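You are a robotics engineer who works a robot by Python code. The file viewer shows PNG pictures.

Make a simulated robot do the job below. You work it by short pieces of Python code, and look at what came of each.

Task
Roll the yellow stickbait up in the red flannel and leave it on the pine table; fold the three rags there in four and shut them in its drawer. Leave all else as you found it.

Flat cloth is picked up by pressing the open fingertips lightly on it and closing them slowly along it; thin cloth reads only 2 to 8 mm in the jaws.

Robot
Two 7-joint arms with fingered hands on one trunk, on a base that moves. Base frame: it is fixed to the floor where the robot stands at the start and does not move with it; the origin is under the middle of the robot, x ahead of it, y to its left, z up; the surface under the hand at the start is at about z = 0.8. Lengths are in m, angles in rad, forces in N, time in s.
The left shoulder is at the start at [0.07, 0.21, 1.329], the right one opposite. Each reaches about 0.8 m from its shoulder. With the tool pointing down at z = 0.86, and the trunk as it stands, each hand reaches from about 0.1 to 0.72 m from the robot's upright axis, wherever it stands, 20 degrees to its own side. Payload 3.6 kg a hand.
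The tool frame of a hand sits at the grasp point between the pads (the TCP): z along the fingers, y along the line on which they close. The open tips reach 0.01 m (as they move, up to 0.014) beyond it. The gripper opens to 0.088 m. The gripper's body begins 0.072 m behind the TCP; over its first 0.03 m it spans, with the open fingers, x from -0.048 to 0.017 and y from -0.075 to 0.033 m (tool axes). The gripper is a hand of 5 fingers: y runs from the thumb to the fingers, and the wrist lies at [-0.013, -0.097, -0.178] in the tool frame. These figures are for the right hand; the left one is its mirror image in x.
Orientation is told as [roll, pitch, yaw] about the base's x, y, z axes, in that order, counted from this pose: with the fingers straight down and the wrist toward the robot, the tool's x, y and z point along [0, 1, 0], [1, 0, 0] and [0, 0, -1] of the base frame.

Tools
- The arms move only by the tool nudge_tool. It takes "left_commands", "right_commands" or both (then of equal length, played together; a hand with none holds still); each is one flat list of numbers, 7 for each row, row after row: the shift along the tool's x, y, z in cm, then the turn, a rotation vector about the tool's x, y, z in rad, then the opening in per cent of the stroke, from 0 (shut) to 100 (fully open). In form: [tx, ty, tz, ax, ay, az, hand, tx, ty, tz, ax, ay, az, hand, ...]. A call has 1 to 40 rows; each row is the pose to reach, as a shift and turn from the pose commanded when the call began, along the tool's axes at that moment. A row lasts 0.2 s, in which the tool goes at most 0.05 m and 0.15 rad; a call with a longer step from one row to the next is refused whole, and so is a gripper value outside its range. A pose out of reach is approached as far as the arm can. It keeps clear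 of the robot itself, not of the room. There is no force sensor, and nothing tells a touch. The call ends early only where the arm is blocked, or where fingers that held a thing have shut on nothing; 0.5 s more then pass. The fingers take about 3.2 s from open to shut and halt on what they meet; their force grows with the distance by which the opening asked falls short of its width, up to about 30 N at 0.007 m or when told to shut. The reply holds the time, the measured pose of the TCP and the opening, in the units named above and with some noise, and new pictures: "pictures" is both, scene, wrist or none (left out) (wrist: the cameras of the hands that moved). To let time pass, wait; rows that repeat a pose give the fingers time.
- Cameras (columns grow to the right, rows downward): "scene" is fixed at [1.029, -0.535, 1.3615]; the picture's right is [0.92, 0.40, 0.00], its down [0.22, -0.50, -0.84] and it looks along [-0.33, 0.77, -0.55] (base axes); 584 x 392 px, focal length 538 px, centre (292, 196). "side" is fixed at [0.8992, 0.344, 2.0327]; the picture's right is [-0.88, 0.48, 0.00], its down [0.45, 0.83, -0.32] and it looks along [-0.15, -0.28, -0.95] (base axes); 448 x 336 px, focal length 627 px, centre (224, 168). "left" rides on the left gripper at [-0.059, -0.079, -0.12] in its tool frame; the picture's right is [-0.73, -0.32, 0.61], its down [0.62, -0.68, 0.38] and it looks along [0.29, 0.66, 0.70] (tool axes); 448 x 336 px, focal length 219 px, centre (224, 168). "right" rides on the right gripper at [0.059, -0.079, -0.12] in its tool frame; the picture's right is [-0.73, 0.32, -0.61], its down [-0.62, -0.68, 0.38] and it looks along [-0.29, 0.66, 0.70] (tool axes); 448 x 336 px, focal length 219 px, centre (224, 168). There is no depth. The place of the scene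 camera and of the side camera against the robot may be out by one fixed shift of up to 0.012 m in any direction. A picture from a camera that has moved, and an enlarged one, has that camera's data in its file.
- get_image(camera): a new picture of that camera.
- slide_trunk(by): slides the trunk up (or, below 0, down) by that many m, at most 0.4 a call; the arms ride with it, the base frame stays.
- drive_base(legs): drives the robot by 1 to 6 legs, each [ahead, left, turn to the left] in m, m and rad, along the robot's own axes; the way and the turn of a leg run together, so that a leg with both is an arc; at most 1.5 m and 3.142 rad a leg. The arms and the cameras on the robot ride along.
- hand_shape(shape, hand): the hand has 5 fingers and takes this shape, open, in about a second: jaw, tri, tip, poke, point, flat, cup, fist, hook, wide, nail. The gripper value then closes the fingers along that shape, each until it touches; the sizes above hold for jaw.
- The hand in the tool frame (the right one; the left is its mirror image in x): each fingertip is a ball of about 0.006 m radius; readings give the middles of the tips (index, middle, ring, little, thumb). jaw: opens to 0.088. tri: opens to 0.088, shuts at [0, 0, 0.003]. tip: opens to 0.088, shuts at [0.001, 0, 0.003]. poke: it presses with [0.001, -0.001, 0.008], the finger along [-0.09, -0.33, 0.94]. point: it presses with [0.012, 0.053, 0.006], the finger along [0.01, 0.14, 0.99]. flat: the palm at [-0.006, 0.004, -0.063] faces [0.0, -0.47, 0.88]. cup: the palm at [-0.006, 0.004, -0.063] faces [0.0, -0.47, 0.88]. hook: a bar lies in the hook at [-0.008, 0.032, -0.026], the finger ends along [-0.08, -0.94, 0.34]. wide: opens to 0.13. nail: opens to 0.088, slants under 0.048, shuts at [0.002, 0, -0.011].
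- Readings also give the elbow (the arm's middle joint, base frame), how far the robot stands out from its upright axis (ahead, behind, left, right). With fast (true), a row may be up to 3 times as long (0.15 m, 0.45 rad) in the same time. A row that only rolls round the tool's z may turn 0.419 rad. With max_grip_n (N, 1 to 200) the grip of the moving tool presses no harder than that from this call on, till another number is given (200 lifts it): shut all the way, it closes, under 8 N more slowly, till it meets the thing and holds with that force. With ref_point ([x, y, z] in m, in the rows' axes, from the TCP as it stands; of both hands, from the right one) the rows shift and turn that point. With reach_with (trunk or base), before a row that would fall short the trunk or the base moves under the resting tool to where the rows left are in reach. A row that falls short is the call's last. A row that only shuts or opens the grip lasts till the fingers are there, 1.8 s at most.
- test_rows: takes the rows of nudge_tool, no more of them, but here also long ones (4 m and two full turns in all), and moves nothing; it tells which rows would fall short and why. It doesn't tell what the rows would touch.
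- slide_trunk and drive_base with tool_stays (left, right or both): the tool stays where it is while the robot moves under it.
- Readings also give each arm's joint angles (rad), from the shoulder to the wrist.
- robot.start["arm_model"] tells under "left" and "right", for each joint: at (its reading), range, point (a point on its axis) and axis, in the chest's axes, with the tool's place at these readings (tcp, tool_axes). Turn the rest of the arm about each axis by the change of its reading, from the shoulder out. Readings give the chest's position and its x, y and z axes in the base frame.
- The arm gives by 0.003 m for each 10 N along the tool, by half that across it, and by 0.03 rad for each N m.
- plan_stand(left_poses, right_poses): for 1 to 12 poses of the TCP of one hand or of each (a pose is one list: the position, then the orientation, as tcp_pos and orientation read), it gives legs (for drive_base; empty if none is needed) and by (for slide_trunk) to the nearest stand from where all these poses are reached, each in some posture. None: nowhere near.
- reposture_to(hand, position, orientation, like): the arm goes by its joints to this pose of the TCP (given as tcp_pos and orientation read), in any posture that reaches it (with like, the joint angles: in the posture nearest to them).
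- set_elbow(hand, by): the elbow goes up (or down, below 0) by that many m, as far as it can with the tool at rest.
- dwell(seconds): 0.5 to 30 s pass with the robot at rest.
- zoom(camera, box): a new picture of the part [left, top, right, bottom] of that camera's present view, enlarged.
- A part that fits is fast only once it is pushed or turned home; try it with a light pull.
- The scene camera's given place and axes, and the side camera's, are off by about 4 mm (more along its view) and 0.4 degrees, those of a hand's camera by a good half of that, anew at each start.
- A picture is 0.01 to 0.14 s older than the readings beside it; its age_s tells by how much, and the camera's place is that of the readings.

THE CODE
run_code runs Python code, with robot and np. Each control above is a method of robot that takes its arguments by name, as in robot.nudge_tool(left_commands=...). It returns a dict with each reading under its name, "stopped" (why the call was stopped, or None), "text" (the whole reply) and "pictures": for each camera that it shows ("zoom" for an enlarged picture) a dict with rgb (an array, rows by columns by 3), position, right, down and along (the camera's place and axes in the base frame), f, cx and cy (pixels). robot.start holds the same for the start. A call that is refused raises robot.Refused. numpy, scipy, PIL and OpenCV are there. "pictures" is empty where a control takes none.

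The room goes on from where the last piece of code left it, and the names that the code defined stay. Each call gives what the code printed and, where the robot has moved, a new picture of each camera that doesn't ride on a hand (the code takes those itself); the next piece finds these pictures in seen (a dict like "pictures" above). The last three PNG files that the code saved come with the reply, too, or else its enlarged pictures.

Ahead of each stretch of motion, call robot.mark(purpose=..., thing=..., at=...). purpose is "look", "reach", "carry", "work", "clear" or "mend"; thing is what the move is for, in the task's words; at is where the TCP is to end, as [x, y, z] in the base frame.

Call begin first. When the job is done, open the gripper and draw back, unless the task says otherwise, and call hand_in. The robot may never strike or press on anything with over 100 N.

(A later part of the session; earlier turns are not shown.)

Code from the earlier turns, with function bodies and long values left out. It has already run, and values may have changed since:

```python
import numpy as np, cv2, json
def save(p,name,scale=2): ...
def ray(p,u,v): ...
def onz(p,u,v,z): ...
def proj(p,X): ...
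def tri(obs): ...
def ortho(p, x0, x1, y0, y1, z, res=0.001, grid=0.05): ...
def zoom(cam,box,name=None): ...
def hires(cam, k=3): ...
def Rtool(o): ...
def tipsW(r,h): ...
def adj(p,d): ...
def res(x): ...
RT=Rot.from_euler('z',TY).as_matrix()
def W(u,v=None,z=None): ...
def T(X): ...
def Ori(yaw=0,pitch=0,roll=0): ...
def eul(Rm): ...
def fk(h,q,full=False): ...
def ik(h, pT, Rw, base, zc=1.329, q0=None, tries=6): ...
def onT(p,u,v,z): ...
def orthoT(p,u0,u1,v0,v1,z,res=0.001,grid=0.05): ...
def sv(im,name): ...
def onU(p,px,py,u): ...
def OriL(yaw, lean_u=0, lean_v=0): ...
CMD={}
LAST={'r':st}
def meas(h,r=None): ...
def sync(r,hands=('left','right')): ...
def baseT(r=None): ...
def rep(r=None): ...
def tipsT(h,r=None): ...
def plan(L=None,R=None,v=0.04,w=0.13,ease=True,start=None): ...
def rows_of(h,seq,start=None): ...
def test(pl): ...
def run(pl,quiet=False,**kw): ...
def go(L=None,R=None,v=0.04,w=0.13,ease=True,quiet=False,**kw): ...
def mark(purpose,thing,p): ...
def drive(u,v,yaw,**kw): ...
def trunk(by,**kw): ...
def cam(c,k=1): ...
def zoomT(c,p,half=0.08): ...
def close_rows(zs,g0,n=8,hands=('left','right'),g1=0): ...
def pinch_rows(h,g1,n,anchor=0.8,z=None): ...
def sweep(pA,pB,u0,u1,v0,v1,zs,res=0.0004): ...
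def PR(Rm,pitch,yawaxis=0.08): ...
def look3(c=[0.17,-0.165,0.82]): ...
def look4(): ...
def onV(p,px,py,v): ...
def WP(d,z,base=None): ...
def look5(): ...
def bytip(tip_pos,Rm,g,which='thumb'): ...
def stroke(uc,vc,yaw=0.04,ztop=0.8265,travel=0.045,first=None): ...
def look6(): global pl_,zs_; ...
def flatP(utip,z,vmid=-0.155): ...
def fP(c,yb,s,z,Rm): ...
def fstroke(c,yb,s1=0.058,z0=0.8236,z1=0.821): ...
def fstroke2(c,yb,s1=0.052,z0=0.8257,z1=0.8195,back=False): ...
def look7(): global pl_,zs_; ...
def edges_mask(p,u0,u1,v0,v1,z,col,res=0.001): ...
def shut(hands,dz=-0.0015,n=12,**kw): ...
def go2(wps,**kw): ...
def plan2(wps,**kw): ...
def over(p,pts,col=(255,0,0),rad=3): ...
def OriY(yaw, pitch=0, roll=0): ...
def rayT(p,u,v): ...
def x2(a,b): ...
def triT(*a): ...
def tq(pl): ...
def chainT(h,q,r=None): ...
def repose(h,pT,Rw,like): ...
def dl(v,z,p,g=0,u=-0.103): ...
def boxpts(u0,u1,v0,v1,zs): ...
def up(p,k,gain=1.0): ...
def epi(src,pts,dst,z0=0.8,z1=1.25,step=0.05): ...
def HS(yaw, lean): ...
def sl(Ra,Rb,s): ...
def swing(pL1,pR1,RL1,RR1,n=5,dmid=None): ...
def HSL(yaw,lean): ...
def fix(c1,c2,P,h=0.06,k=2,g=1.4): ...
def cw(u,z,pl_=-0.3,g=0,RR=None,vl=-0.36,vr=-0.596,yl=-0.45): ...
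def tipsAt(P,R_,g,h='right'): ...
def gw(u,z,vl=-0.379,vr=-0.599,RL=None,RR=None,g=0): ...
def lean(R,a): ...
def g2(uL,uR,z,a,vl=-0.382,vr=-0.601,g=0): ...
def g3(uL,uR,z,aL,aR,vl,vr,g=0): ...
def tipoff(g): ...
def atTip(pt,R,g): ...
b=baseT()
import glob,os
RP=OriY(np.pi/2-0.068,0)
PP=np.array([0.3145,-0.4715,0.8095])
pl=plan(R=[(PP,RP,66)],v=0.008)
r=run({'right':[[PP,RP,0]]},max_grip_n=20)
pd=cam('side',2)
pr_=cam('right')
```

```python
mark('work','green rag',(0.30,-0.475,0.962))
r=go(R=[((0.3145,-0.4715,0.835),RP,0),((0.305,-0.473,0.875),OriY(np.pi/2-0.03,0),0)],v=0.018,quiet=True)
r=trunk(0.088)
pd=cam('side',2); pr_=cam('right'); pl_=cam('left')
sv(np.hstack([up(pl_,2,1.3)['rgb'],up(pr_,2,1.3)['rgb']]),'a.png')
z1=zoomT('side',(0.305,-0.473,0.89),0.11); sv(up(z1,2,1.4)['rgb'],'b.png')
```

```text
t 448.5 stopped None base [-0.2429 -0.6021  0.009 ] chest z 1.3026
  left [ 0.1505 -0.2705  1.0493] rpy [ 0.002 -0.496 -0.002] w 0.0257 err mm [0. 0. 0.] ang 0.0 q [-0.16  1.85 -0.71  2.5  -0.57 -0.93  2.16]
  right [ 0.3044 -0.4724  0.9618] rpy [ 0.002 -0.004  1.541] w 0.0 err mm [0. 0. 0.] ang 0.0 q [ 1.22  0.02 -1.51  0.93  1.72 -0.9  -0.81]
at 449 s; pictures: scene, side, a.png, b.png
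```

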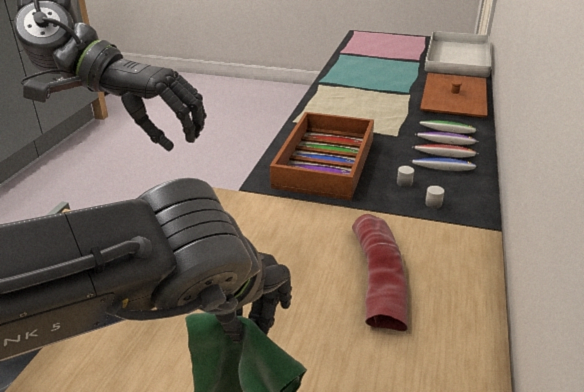

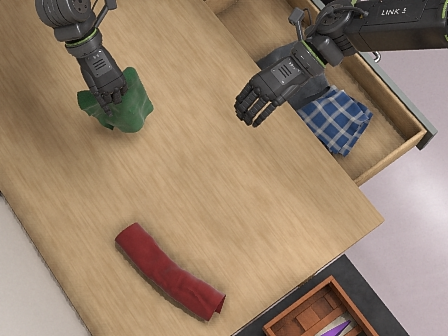

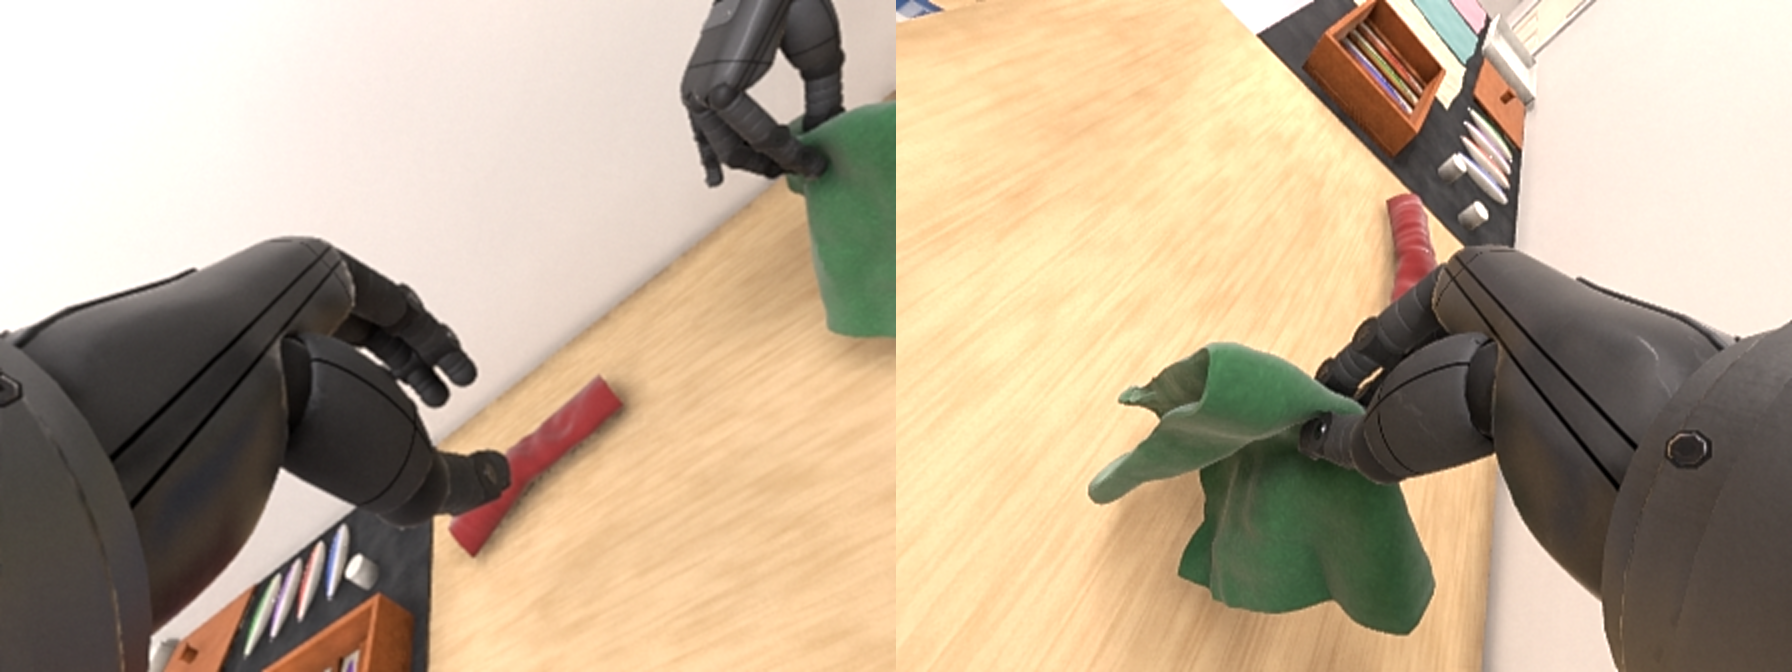

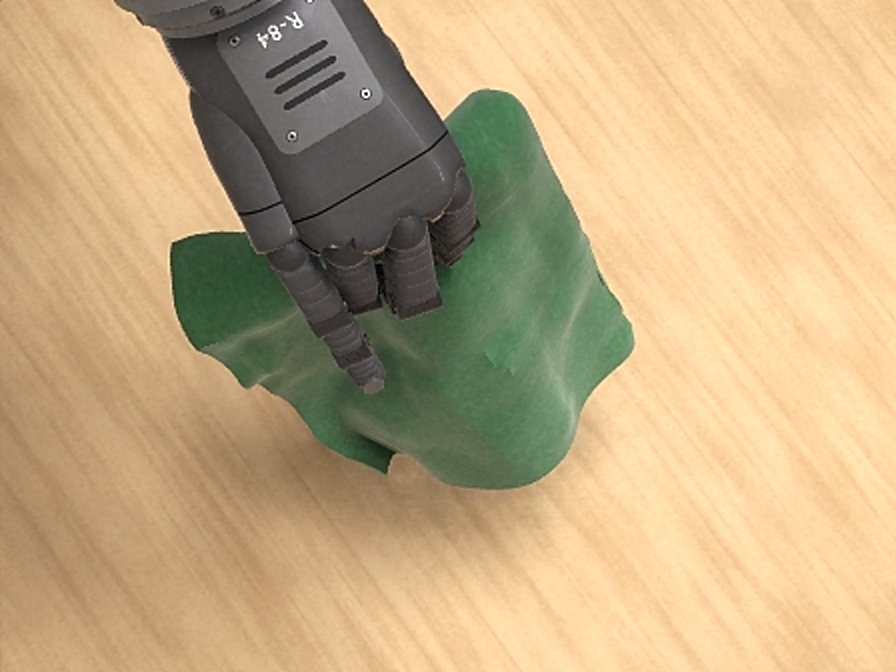

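```python
r=LAST['r']; qR=r['right_joint angles']; qL=r['left_joint angles']; Rh=Ori(0,-0.65)
for bb in [(-0.36,-0.59,0),(-0.42,-0.59,0),(-0.48,-0.59,0),(-0.52,-0.57,0)]:
    print(bb)
    for v,z,p in [(-0.61,0.95,0.1),(-0.61,0.83,0.3),(-0.5,0.713,0.6)]:
        print('  R',v,z,ik('right',(-0.103,v,z),OriY(np.pi/2,p),bb,1.30,q0=qR,tries=1))
    q=qL
    for P_ in [(-0.15,-0.3,0.95),(-0.30,-0.387,0.76),(-0.2665,-0.387,0.707),(-0.15,-0.387,0.707),(-0.0238,-0.387,0.7087)]:
        o=ik('left',P_,Rh,bb,1.30,q0=q,tries=1); q=o[1]; print('  L',P_,o)
z1=zoomT('scene',(0.305,-0.45,0.9),0.1); sv(up(z1,2,1.4)['rgb'],'b.png')
pd=cam('side',2); sv(orthoT(pd,-0.3,0.05,-0.72,-0.05,0.69,0.0006),'a.png')
```

```text
(-0.36, -0.59, 0)
  R -0.61 0.95 (np.float64(0.0), array([ 1.07,  0.71, -1.77,  2.37,  0.84, -0.96,  0.19]), 0.15, array([-0.07, -0.98,  1.18]))
  R -0.61 0.83 (np.float64(0.0), array([ 0.85,  0.53, -1.82,  2.02,  0.69, -1.01,  0.11]), 0.4, array([-0.08, -0.93,  1.11]))
  R -0.5 0.713 (np.float64(0.0), array([ 0.61, -0.11, -1.78,  1.1 ,  0.68, -1.12, -0.05]), 0.29, array([-0.12, -0.74,  1.05]))
  L (-0.15, -0.3, 0.95) (np.float64(0.0), array([-0.93,  1.4 , -0.76,  2.34, -1.53, -1.38,  2.24]), 0.03, array([-0.33, -0.08,  1.24]))
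  L (-0.3, -0.387, 0.76) (np.float64(0.0), array([-0.85,  0.54, -0.82,  1.38, -2.15, -1.29,  2.57]), 0.13, array([-0.48, -0.24,  1.1 ]))
  L (-0.2665, -0.387, 0.707) (np.float64(0.0), array([-0.66,  0.44, -0.85,  1.13, -2.14, -1.27,  2.67]), 0.15, array([-0.45, -0.27,  1.06]))
  L (-0.15, -0.387, 0.707) (np.float64(0.0), array([-0.46,  0.53, -0.91,  1.29, -1.92, -1.08,  2.52]), 0.33, array([-0.4 , -0.24,  1.05]))
  L (-0.0238, -0.387, 0.7087) (np.float64(0.0), array([-0.2 ,  0.53, -0.94,  1.28, -1.72, -0.91,  2.43]), 0.51, array([-0.32, -0.24,  1.03]))
(-0.42, -0.59, 0)
  R -0.61 0.95 (np.float64(0.0), array([ 1.12,  0.7 , -1.69,  2.19,  1.06, -0.9 , -0.03]), 0.32, array([-0.12, -0.98,  1.19]))
  R -0.61 0.83 (np.float64(0.0), array([ 0.92,  0.5 , -1.76,  1.86,  0.87, -0.96, -0.06]), 0.46, array([-0.13, -0.92,  1.12]))
  R -0.5 0.713 (np.float64(0.0), array([ 0.65, -0.17, -1.69,  0.89,  0.77, -1.07, -0.25]), 0.23, array([-0.17, -0.72,  1.06]))
  L (-0.15, -0.3, 0.95) (np.float64(0.0), array([-0.53,  1.44, -0.96,  2.35, -1.34, -1.29,  2.2 ]), 0.12, array([-0.37, -0.08,  1.24]))
  L (-0.3, -0.387, 0.76) (np.float64(0.0), array([-0.75,  0.6 , -0.85,  1.5 , -2.02, -1.19,  2.47]), 0.22, array([-0.51, -0.22,  1.09]))
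  L (-0.2665, -0.387, 0.707) (np.float64(0.0), array([-0.57,  0.5 , -0.89,  1.24, -2.02, -1.17,  2.59]), 0.24, array([-0.48, -0.25,  1.05]))
  L (-0.15, -0.387, 0.707) (np.float64(0.0), array([-0.34,  0.54, -0.92,  1.3 , -1.82, -1.  ,  2.47]), 0.41, array([-0.42, -0.24,  1.04]))
  L (-0.0238, -0.387, 0.7087) (np.float64(0.0), array([-0.05,  0.51, -0.97,  1.19, -1.64, -0.84,  2.42]), 0.58, array([-0.35, -0.25,  1.02]))
(-0.48, -0.59, 0)
  R -0.61 0.95 (np.float64(0.0), array([ 1.16,  0.65, -1.65,  1.99,  1.26, -0.88, -0.24]), 0.52, array([-0.17, -0.96,  1.19]))
  R -0.61 0.83 (np.float64(0.0), array([ 0.97,  0.46, -1.71,  1.67,  1.06, -0.92, -0.26]), 0.49, array([-0.17, -0.91,  1.13]))
  R -0.5 0.713 (np.float64(0.0), array([ 0.68, -0.33, -1.53,  0.49,  0.83, -0.99, -0.56]), 0.07, array([-0.23, -0.67,  1.08]))
  L (-0.15, -0.3, 0.95) (np.float64(0.0), array([-0.46,  1.38, -0.79,  2.32, -1.16, -1.12,  2.12]), 0.19, array([-0.42, -0.08,  1.22]))
  L (-0.3, -0.387, 0.76) (np.float64(0.0), array([-0.64,  0.64, -0.86,  1.57, -1.89, -1.1 ,  2.39]), 0.32, array([-0.55, -0.21,  1.08]))
  L (-0.2665, -0.387, 0.707) (np.float64(0.0), array([-0.46,  0.53, -0.91,  1.29, -1.91, -1.08,  2.52]), 0.33, array([-0.51, -0.24,  1.04]))
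  L (-0.15, -0.387, 0.707) (np.float64(0.0), array([-0.21,  0.53, -0.94,  1.27, -1.73, -0.92,  2.44]), 0.49, array([-0.45, -0.24,  1.03]))
  L (-0.0238, -0.387, 0.7087) (np.float64(0.0), array([ 0.11,  0.46, -1.02,  1.05, -1.59, -0.78,  2.45]), 0.55, array([-0.36, -0.27,  1.02]))
(-0.52, -0.57, 0)
  R -0.61 0.95 (np.float64(0.0), array([ 1.18,  0.67, -1.62,  1.86,  1.41, -0.88, -0.43]), 0.53, array([-0.21, -0.95,  1.2 ]))
  R -0.61 0.83 (np.float64(0.0), array([ 0.99,  0.47, -1.67,  1.55,  1.19, -0.91, -0.44]), 0.51, array([-0.21, -0.89,  1.14]))
  R -0.5 0.713 (np.float64(0.49), array([ 0.74, -0.37, -1.57,  0.3 ,  1.01, -0.91, -0.73]), 0.03, array([-0.26, -0.64,  1.1 ]))
  L (-0.15, -0.3, 0.95) (np.float64(0.0), array([-0.41,  1.23, -0.66,  2.29, -1.02, -0.98,  1.93]), 0.22, array([-0.48, -0.08,  1.18]))
  L (-0.3, -0.387, 0.76) (np.float64(0.0), array([-0.55,  0.6 , -0.86,  1.6 , -1.82, -1.03,  2.3 ]), 0.38, array([-0.57, -0.2 ,  1.06]))
  L (-0.2665, -0.387, 0.707) (np.float64(0.0), array([-0.38,  0.5 , -0.92,  1.3 , -1.85, -1.02,  2.44]), 0.39, array([-0.53, -0.23,  1.03]))
  L (-0.15, -0.387, 0.707) (np.float64(0.0), array([-0.11,  0.47, -0.95,  1.22, -1.68, -0.87,  2.39]), 0.54, array([-0.46, -0.24,  1.02]))
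  L (-0.0238, -0.387, 0.7087) (np.float64(0.0), array([ 0.23,  0.37, -1.06,  0.91, -1.57, -0.74,  2.47]), 0.53, array([-0.37, -0.27,  1.02]))
at 450 s; pictures: b.png, a.png
```

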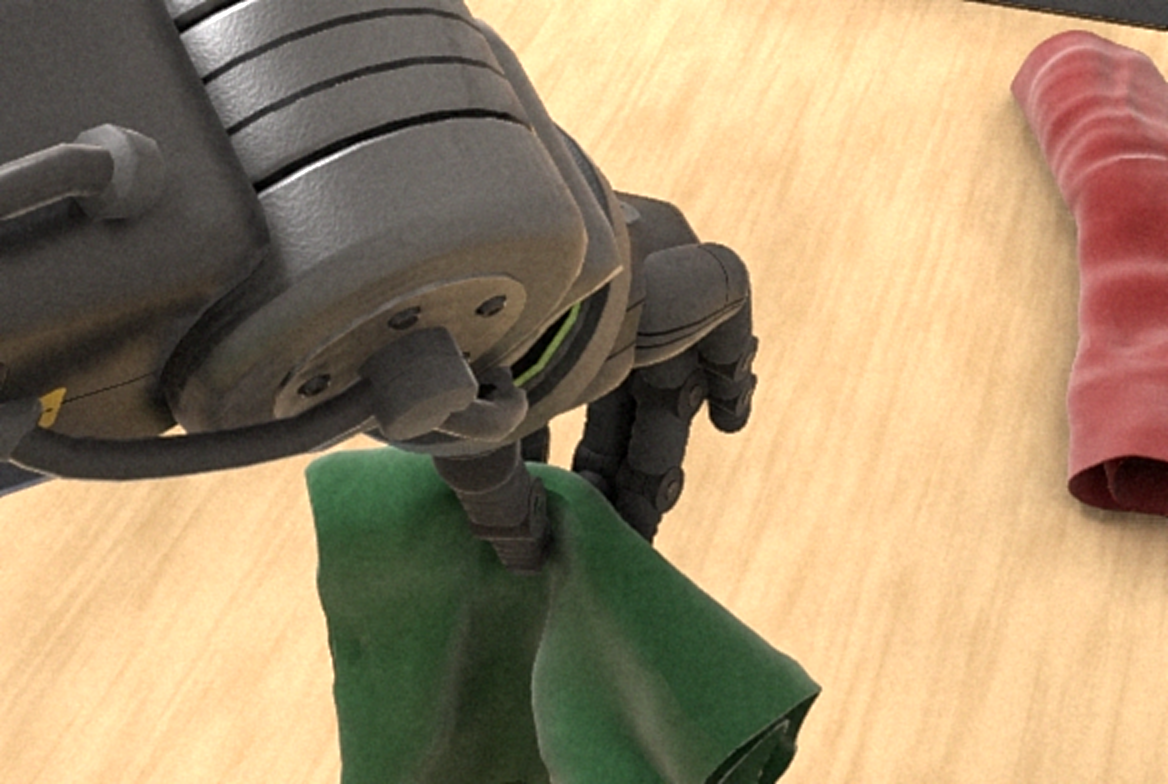

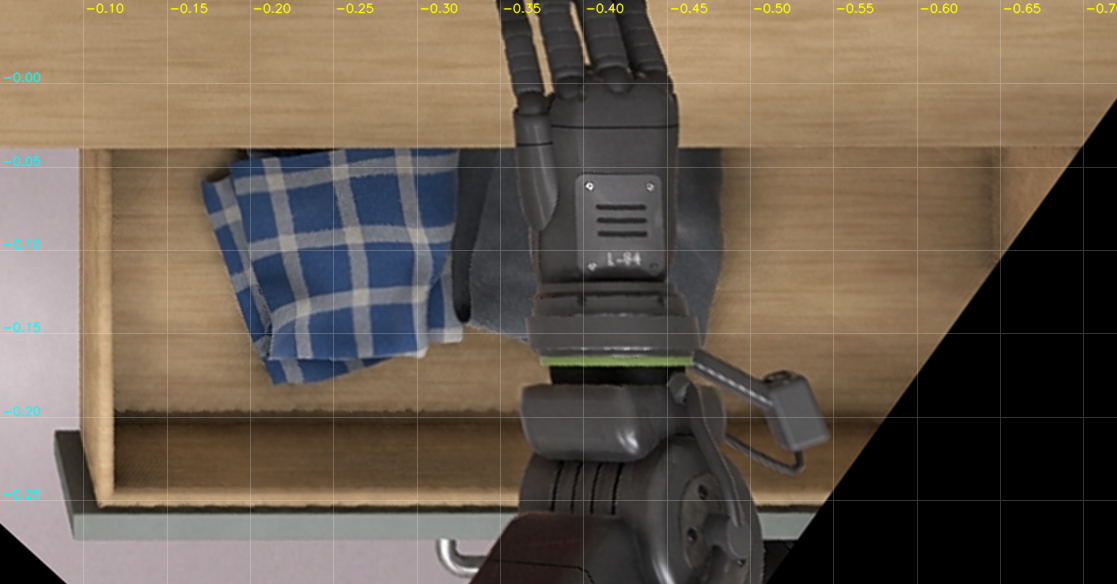

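```python
mark('carry','green rag',(-0.103,-0.60,0.90))
r=drive(-0.42,-0.59,0.009)
def dr(v,z,p,g=0,u=-0.103,ro=0): return (np.array([u,v,z]),lean(OriY(np.pi/2,p),ro),g)
print(np.round(RT.T@dr(0,0,0,ro=-0.3)[1],2))
```

```text
t 452.2 stopped None base [-0.4195 -0.5871  0.009 ] chest z 1.3026
  left [-0.0291 -0.2582  1.0501] rpy [ 0.    -0.501  0.   ] w 0.0257 err mm [0. 0. 0.] ang 0.0 q [-0.16  1.85 -0.71  2.5  -0.57 -0.93  2.16]
  right [ 0.1248 -0.4599  0.9634] rpy [0.003 0.    1.544] w 0.0 err mm [0. 0. 0.] ang 0.0 q [ 1.22  0.02 -1.51  0.92  1.72 -0.9  -0.81]
[[-0.96  0.    0.3 ]
 [ 0.    1.   -0.  ]
 [-0.3   0.   -0.96]]
at 452 s; pictures: scene, side
```

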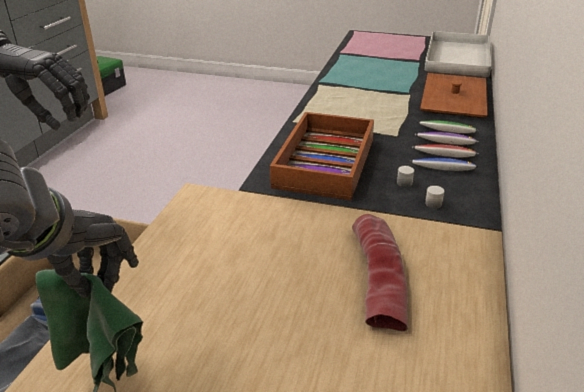

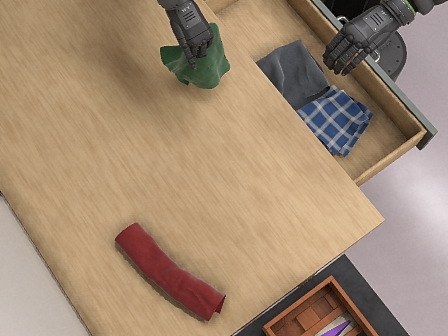

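```python
z1=zoomT('scene',(0.125,-0.46,0.9),0.1); sv(up(z1,2,1.5)['rgb'],'b.png')
z2=zoomT('side',(0.125,-0.46,0.9),0.1); sv(up(z2,2,1.5)['rgb'],'a.png')
pl_=cam('left'); pr_=cam('right')
sv(np.hstack([up(pl_,2,1.3)['rgb'],up(pr_,2,1.3)['rgb']]),'c.png')
```

```text
at 454 s; pictures: b.png, a.png, c.png
```

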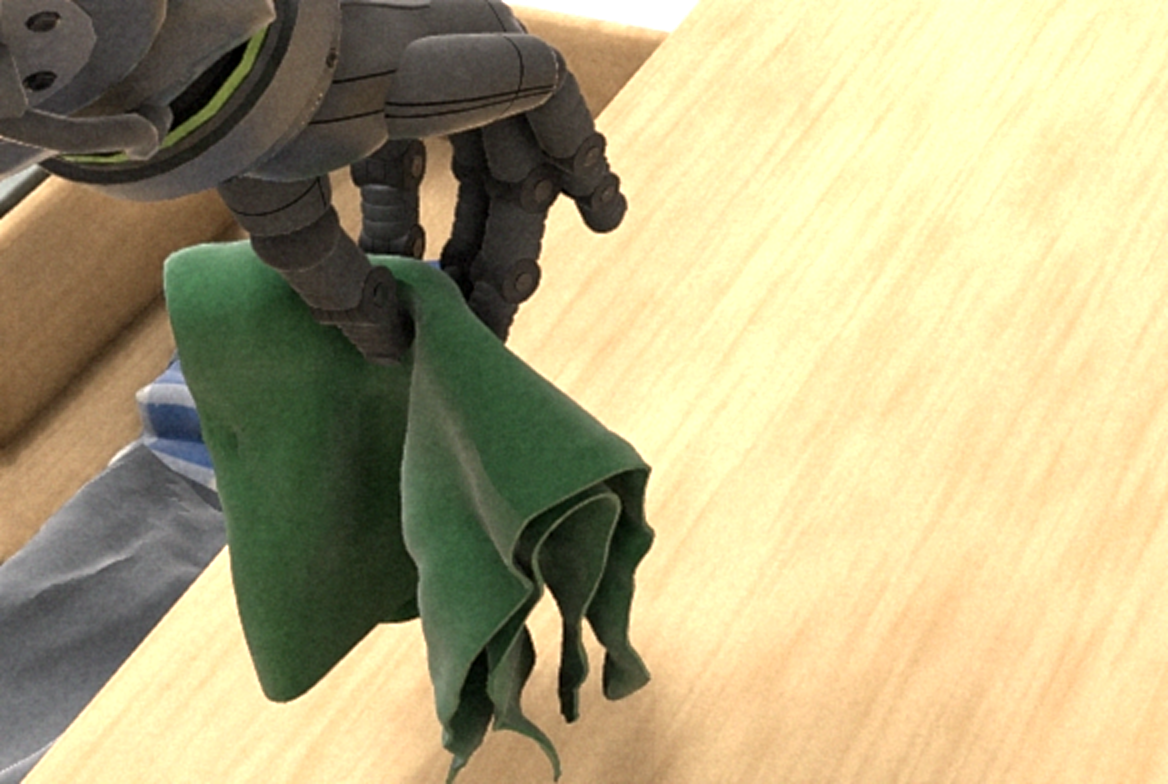

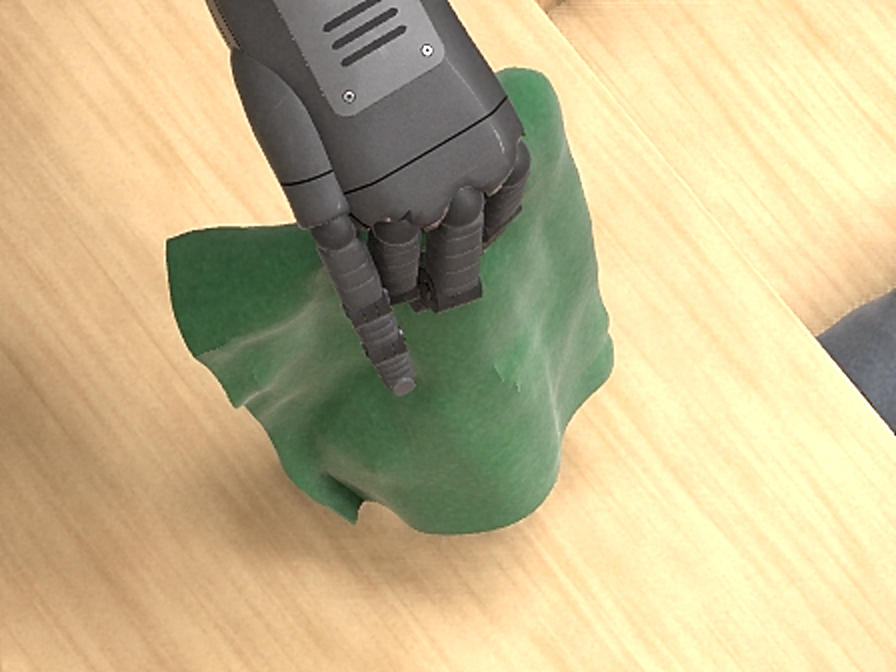

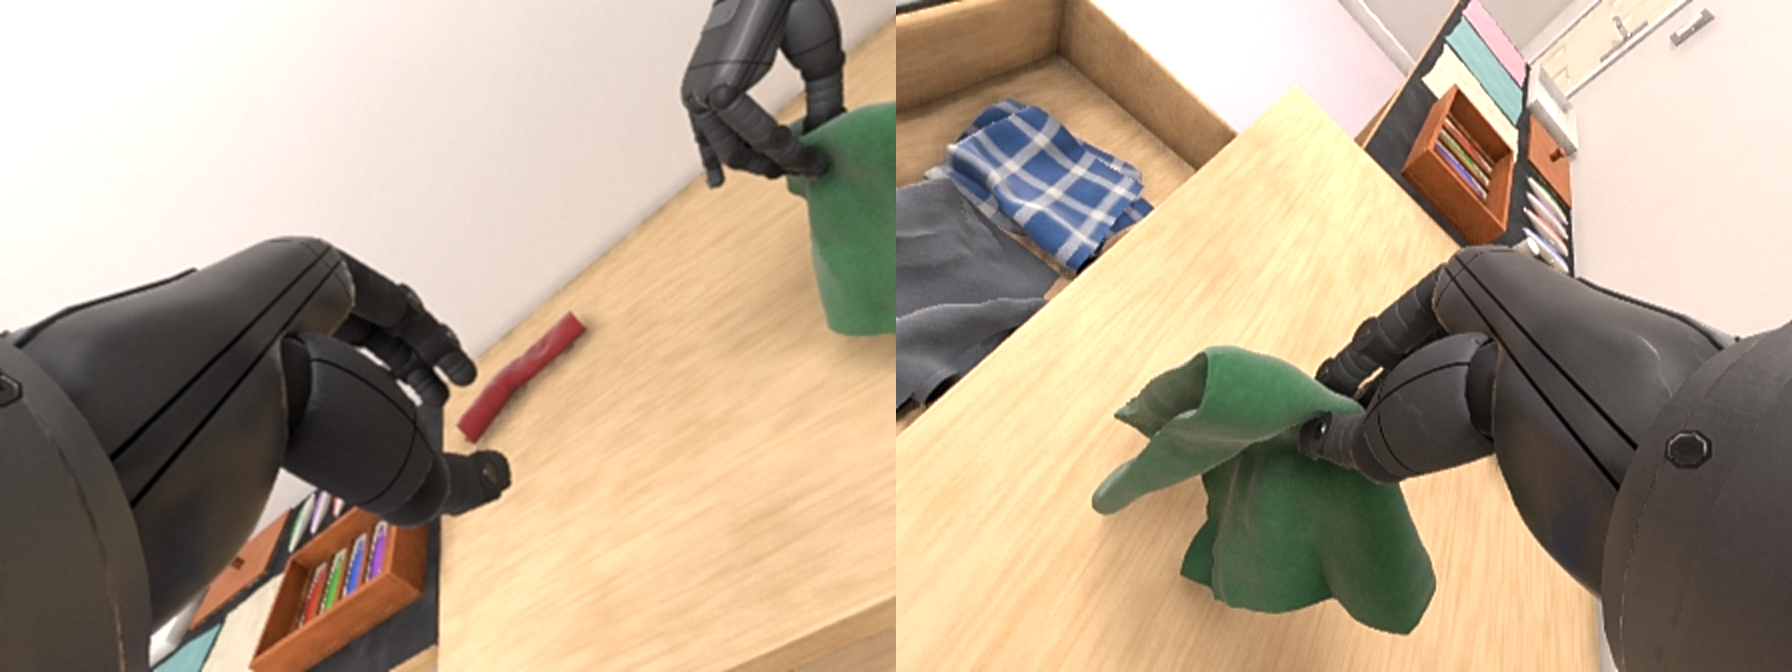

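```python
pl=plan(R=[dr(-0.47,0.97,0.0,u=0.06,ro=-0.5)],v=0.025,w=0.11); print(tq(pl))
r=run(pl)
z1=zoomT('scene',(0.06,-0.47,0.9),0.11); z2=zoomT('side',(0.06,-0.47,0.9),0.1); pr_=cam('right')
sv(up(z1,2,1.5)['rgb'],'b.png')
sv(np.hstack([up(z2,2,1.4)['rgb'],up(pr_,2,1.3)['rgb']]),'c.png')
```

```text
(7, 'every row is in reach')
t 456.1 stopped None base [-0.4196 -0.5871  0.009 ] chest z 1.3025
  left [-0.0275 -0.2581  1.0494] rpy [-0.    -0.499  0.   ] w 0.0257 err mm [ 1.6  0.1 -0.7] ang 0.002 q [-0.16  1.85 -0.71  2.5  -0.57 -0.92  2.16]
  right [ 0.0609 -0.4704  0.9698] rpy [-0.494  0.003  1.571] w 0.0 err mm [ 0.9 -0.4 -0.2] ang 0.007 q [ 1.23  0.27 -1.72  1.7   0.68 -0.73  0.03]
at 456 s; pictures: scene, side, b.png, c.png
```

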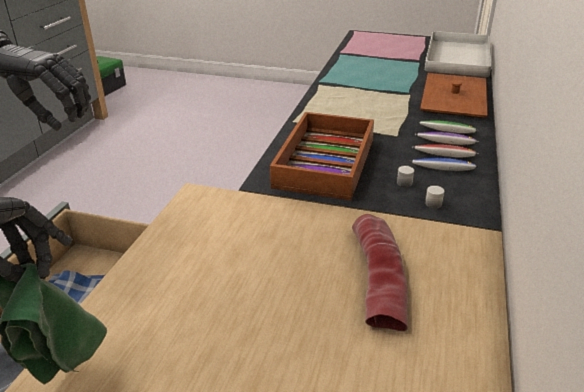

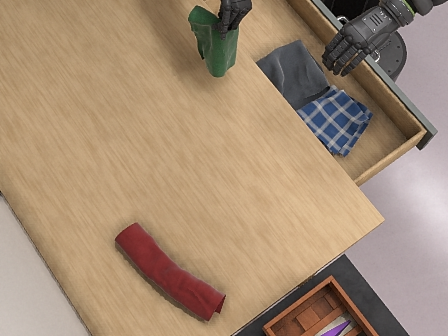

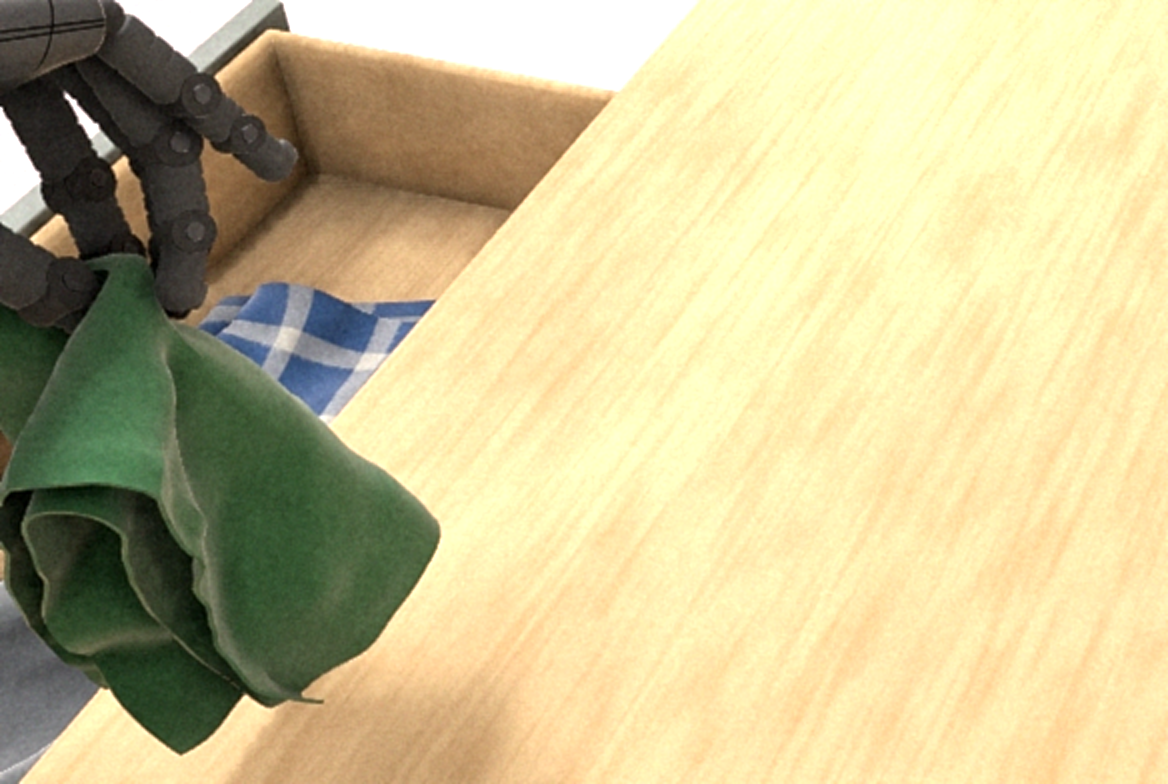

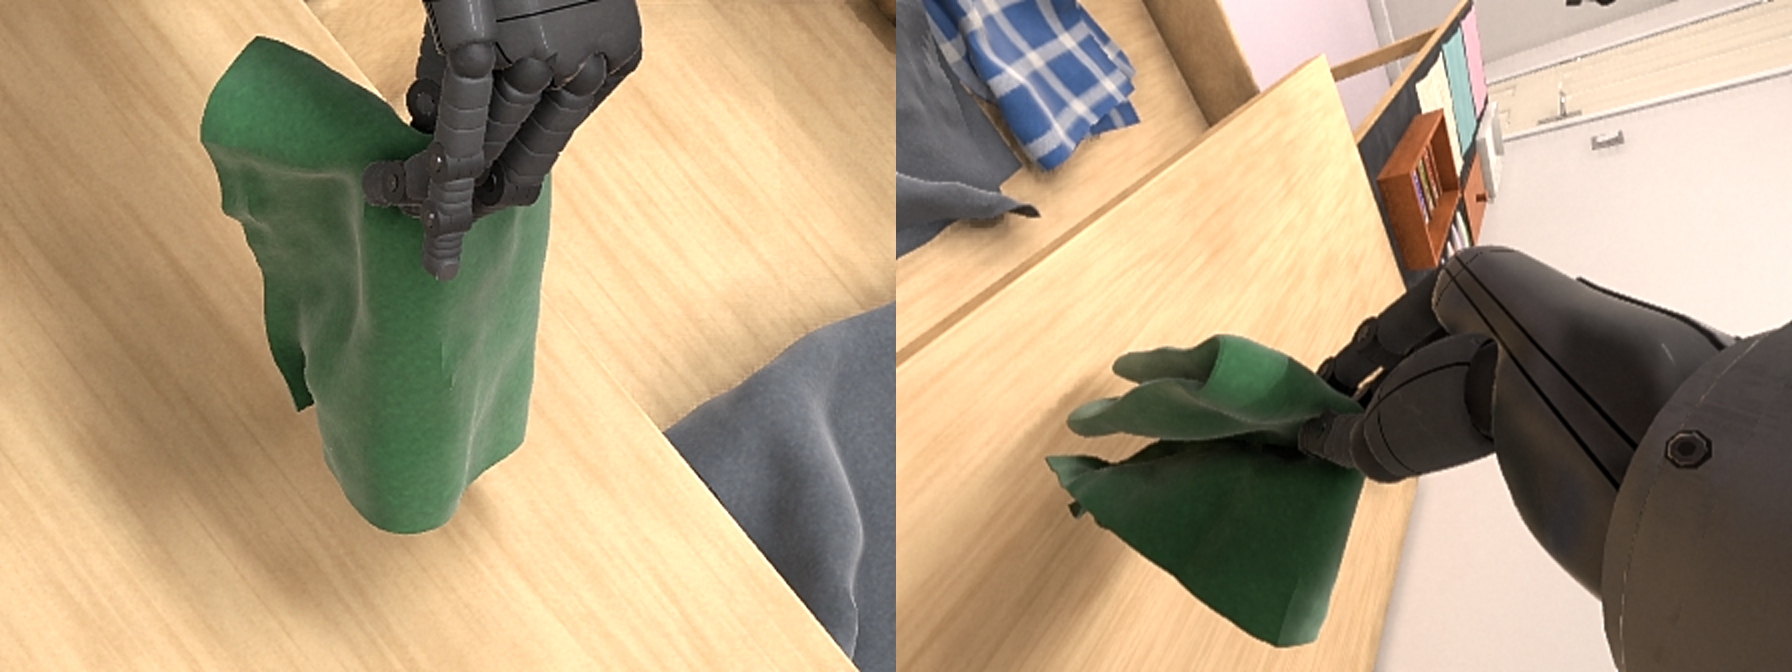

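```python
UD=-0.108
pl=plan(R=[dr(-0.53,0.968,0.0,u=-0.04,ro=-0.2),dr(-0.583,0.93,0.05,u=UD+0.005,ro=0.0),dr(-0.596,0.885,0.1,u=UD,ro=0.03),dr(-0.614,0.842,0.15,u=UD,ro=0.03)],v=0.028,w=0.1); print(tq(pl))
mark('carry','green rag',(UD,-0.614,0.842))
r=run(pl)
pd=cam('side',2); pr_=cam('right'); pl_=cam('left')
sv(np.hstack([up(pl_,2,1.3)['rgb'],up(pr_,2,1.3)['rgb']]),'c.png')
sv(pd['rgb'],'a.png')
```

```text
(13, 'every row is in reach')
t 460.1 stopped None base [-0.4196 -0.5871  0.009 ] chest z 1.3029
  left [-0.0276 -0.2583  1.0495] rpy [-0.    -0.499  0.   ] w 0.0257 err mm [ 1.5 -0.1 -0.6] ang 0.002 q [-0.16  1.84 -0.7   2.5  -0.57 -0.92  2.16]
  right [-0.1072 -0.6144  0.8414] rpy [0.033 0.15  1.574] w 0.0 err mm [ 0.8 -0.4 -0.6] ang 0.003 q [ 1.04  0.6  -1.91  1.92  0.96 -0.69 -0.06]
at 460 s; pictures: scene, side, c.png, a.png
```

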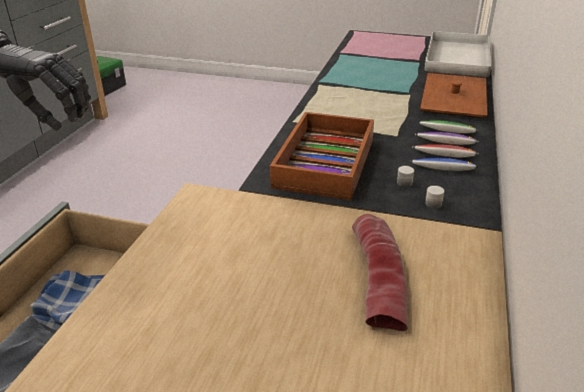

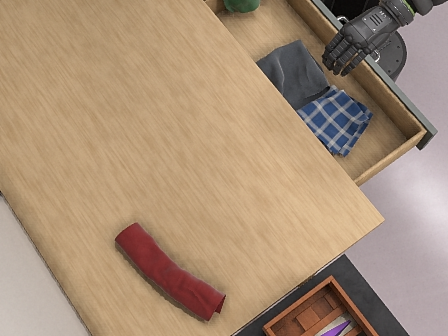

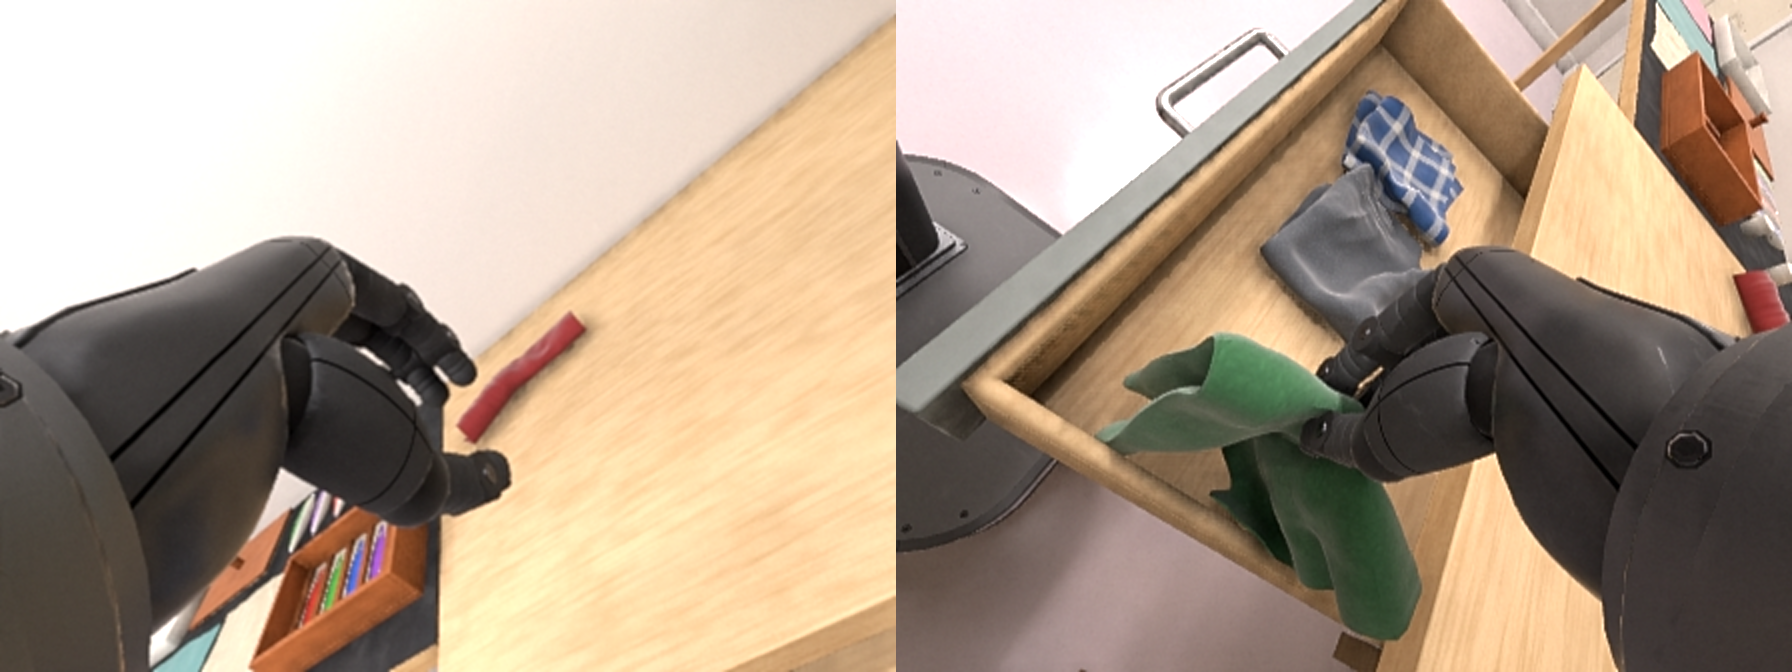

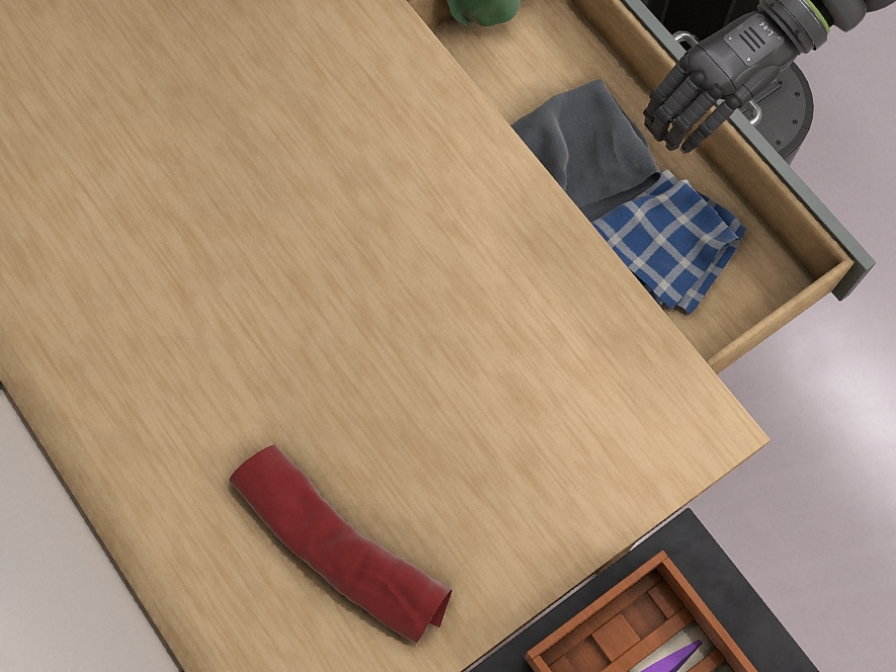

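```python
pl=plan(R=[dr(-0.607,0.817,0.2,u=UD),dr(-0.58,0.793,0.3,u=UD),dr(-0.545,0.763,0.42,u=UD),dr(-0.515,0.736,0.54,u=UD)],v=0.016,w=0.1); print(tq(pl))
mark('carry','green rag',(UD,-0.495,0.714))
r=run(pl)
pd=cam('side',2); pr_=cam('right')
z2=zoomT('side',(UD,-0.55,0.70),0.12)
sv(np.hstack([up(z2,2,1.4)['rgb'],up(pr_,2,1.3)['rgb']]),'c.png')
```

```text
(11, 'every row is in reach')
t 463.3 stopped None base [-0.4196 -0.5871  0.009 ] chest z 1.3034
  left [-0.0276 -0.258   1.0494] rpy [-0.    -0.499  0.   ] w 0.0257 err mm [ 1.4  0.2 -0.7] ang 0.002 q [-0.16  1.84 -0.7   2.5  -0.57 -0.92  2.16]
  right [-0.1074 -0.5152  0.7359] rpy [0.004 0.541 1.571] w 0.0 err mm [ 0.6 -0.2 -0.1] ang 0.004 q [ 0.86 -0.04 -1.96  1.18  0.95 -0.96 -0.02]
at 463 s; pictures: scene, side, c.png
```

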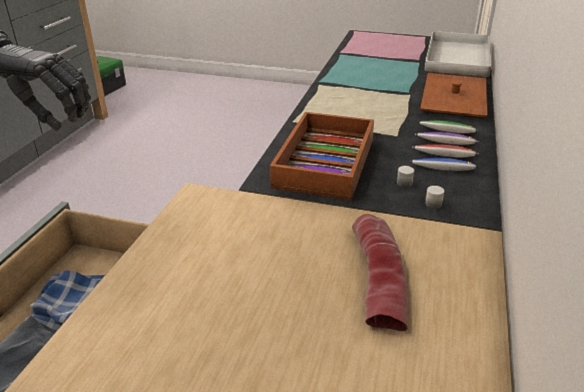

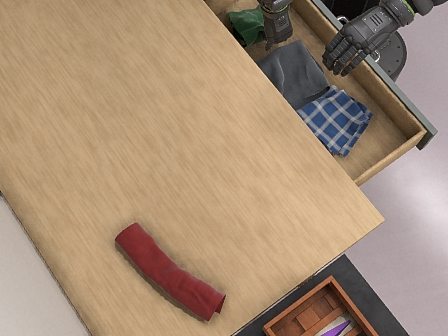

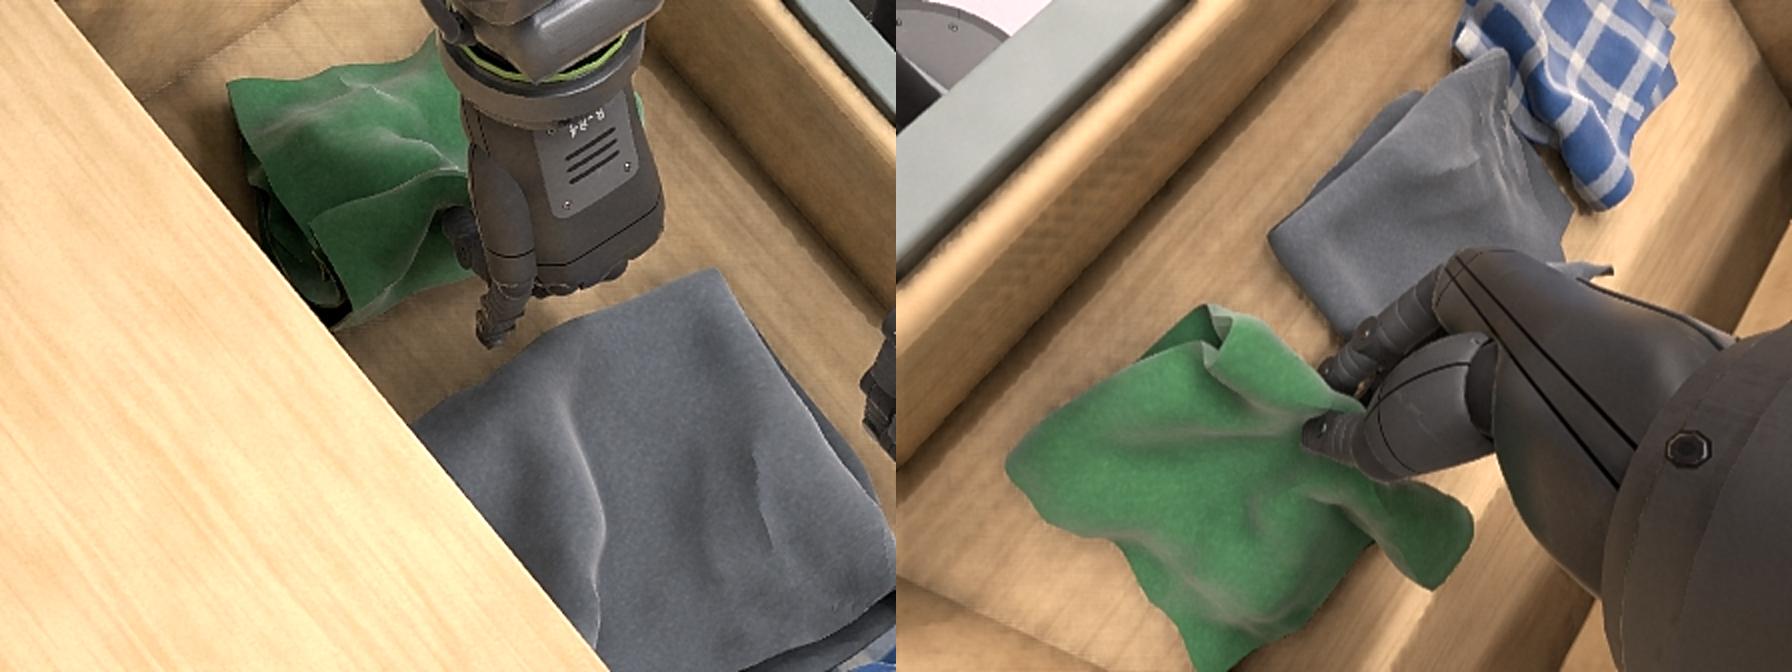

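```python
sv(np.hstack([orthoT(z2,-0.23,0.02,-0.68,-0.42,0.692,0.0004),orthoT(pr_,-0.23,0.02,-0.68,-0.42,0.692,0.0004)]),'a.png')
z3=zoomT('side',(-0.06,-0.57,0.70),0.06); sv(up(z3,2,1.9)['rgb'],'b.png')
```

```text
at 463 s; pictures: a.png, b.png
```

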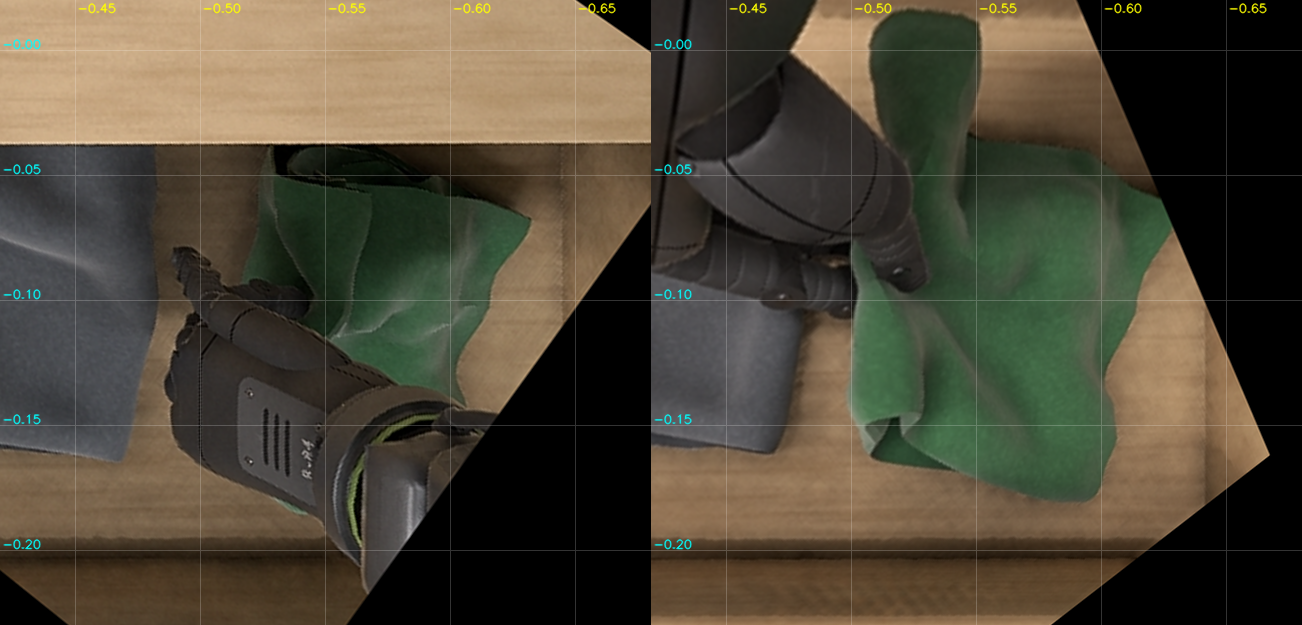

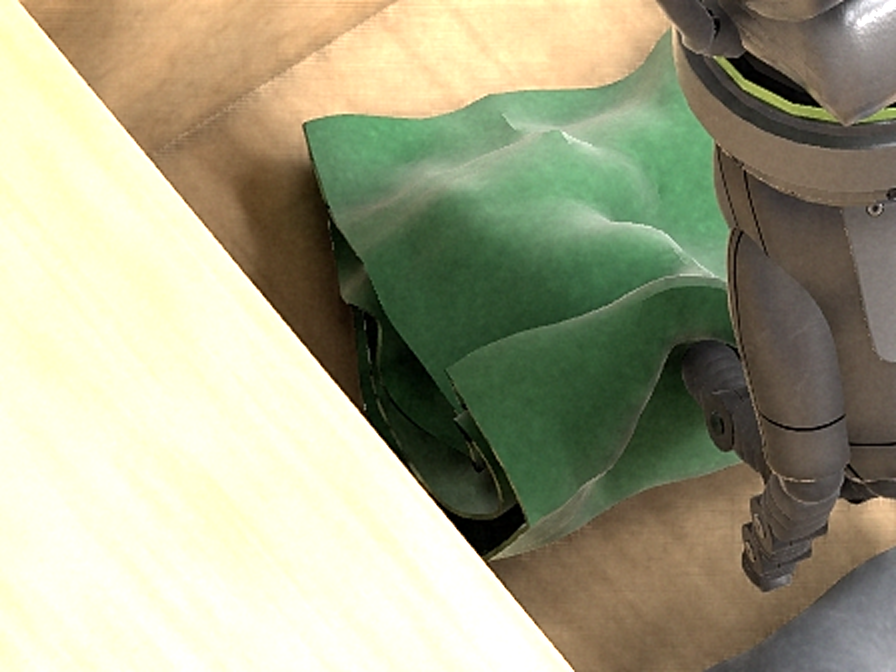

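```python
pl=plan(R=[dr(-0.496,0.722,0.6,u=UD),dr(-0.483,0.714,0.64,u=UD)],v=0.012,w=0.1); print(tq(pl))
r=run(pl); print(tipsT('right'))
pr_=cam('right')
z2=zoomT('side',(UD,-0.54,0.70),0.10)
sv(np.hstack([up(z2,2,1.5)['rgb'],up(pr_,2,1.3)['rgb']]),'c.png')
sv(np.hstack([orthoT(z2,-0.23,0.02,-0.68,-0.42,0.692,0.0004),orthoT(pr_,-0.23,0.02,-0.68,-0.42,0.692,0.0004)]),'a.png')
```

```text
(5, "right hand would fall short: row 5 (row 5: the arm would meet the robot's body; short by 0.003 m and 0.0 rad; the last pose is in reach with the trunk moved by -0.05 m; with reach_with the robot looks for a place from which the ro")
t 464.7 stopped None base [-0.4196 -0.5871  0.009 ] chest z 1.3022
  left [-0.0277 -0.258   1.0496] rpy [-0.    -0.499  0.   ] w 0.0257 err mm [ 1.3  0.2 -0.5] ang 0.002 q [-0.16  1.84 -0.7   2.5  -0.57 -0.93  2.16]
  right [-0.1075 -0.4859  0.7148] rpy [0.009 0.632 1.576] w 0.0 err mm [ 0.5 -2.9  0.8] ang 0.011 q [ 0.71 -0.24 -1.83  0.83  0.9  -1.04 -0.2 ]
[[-0.1144 -0.4848  0.7093]
 [-0.0966 -0.4868  0.7101]
 [-0.084  -0.4883  0.715 ]
 [-0.0718 -0.453   0.7027]
 [-0.1071 -0.4929  0.7165]]
at 465 s; pictures: scene, side, c.png, a.png
```

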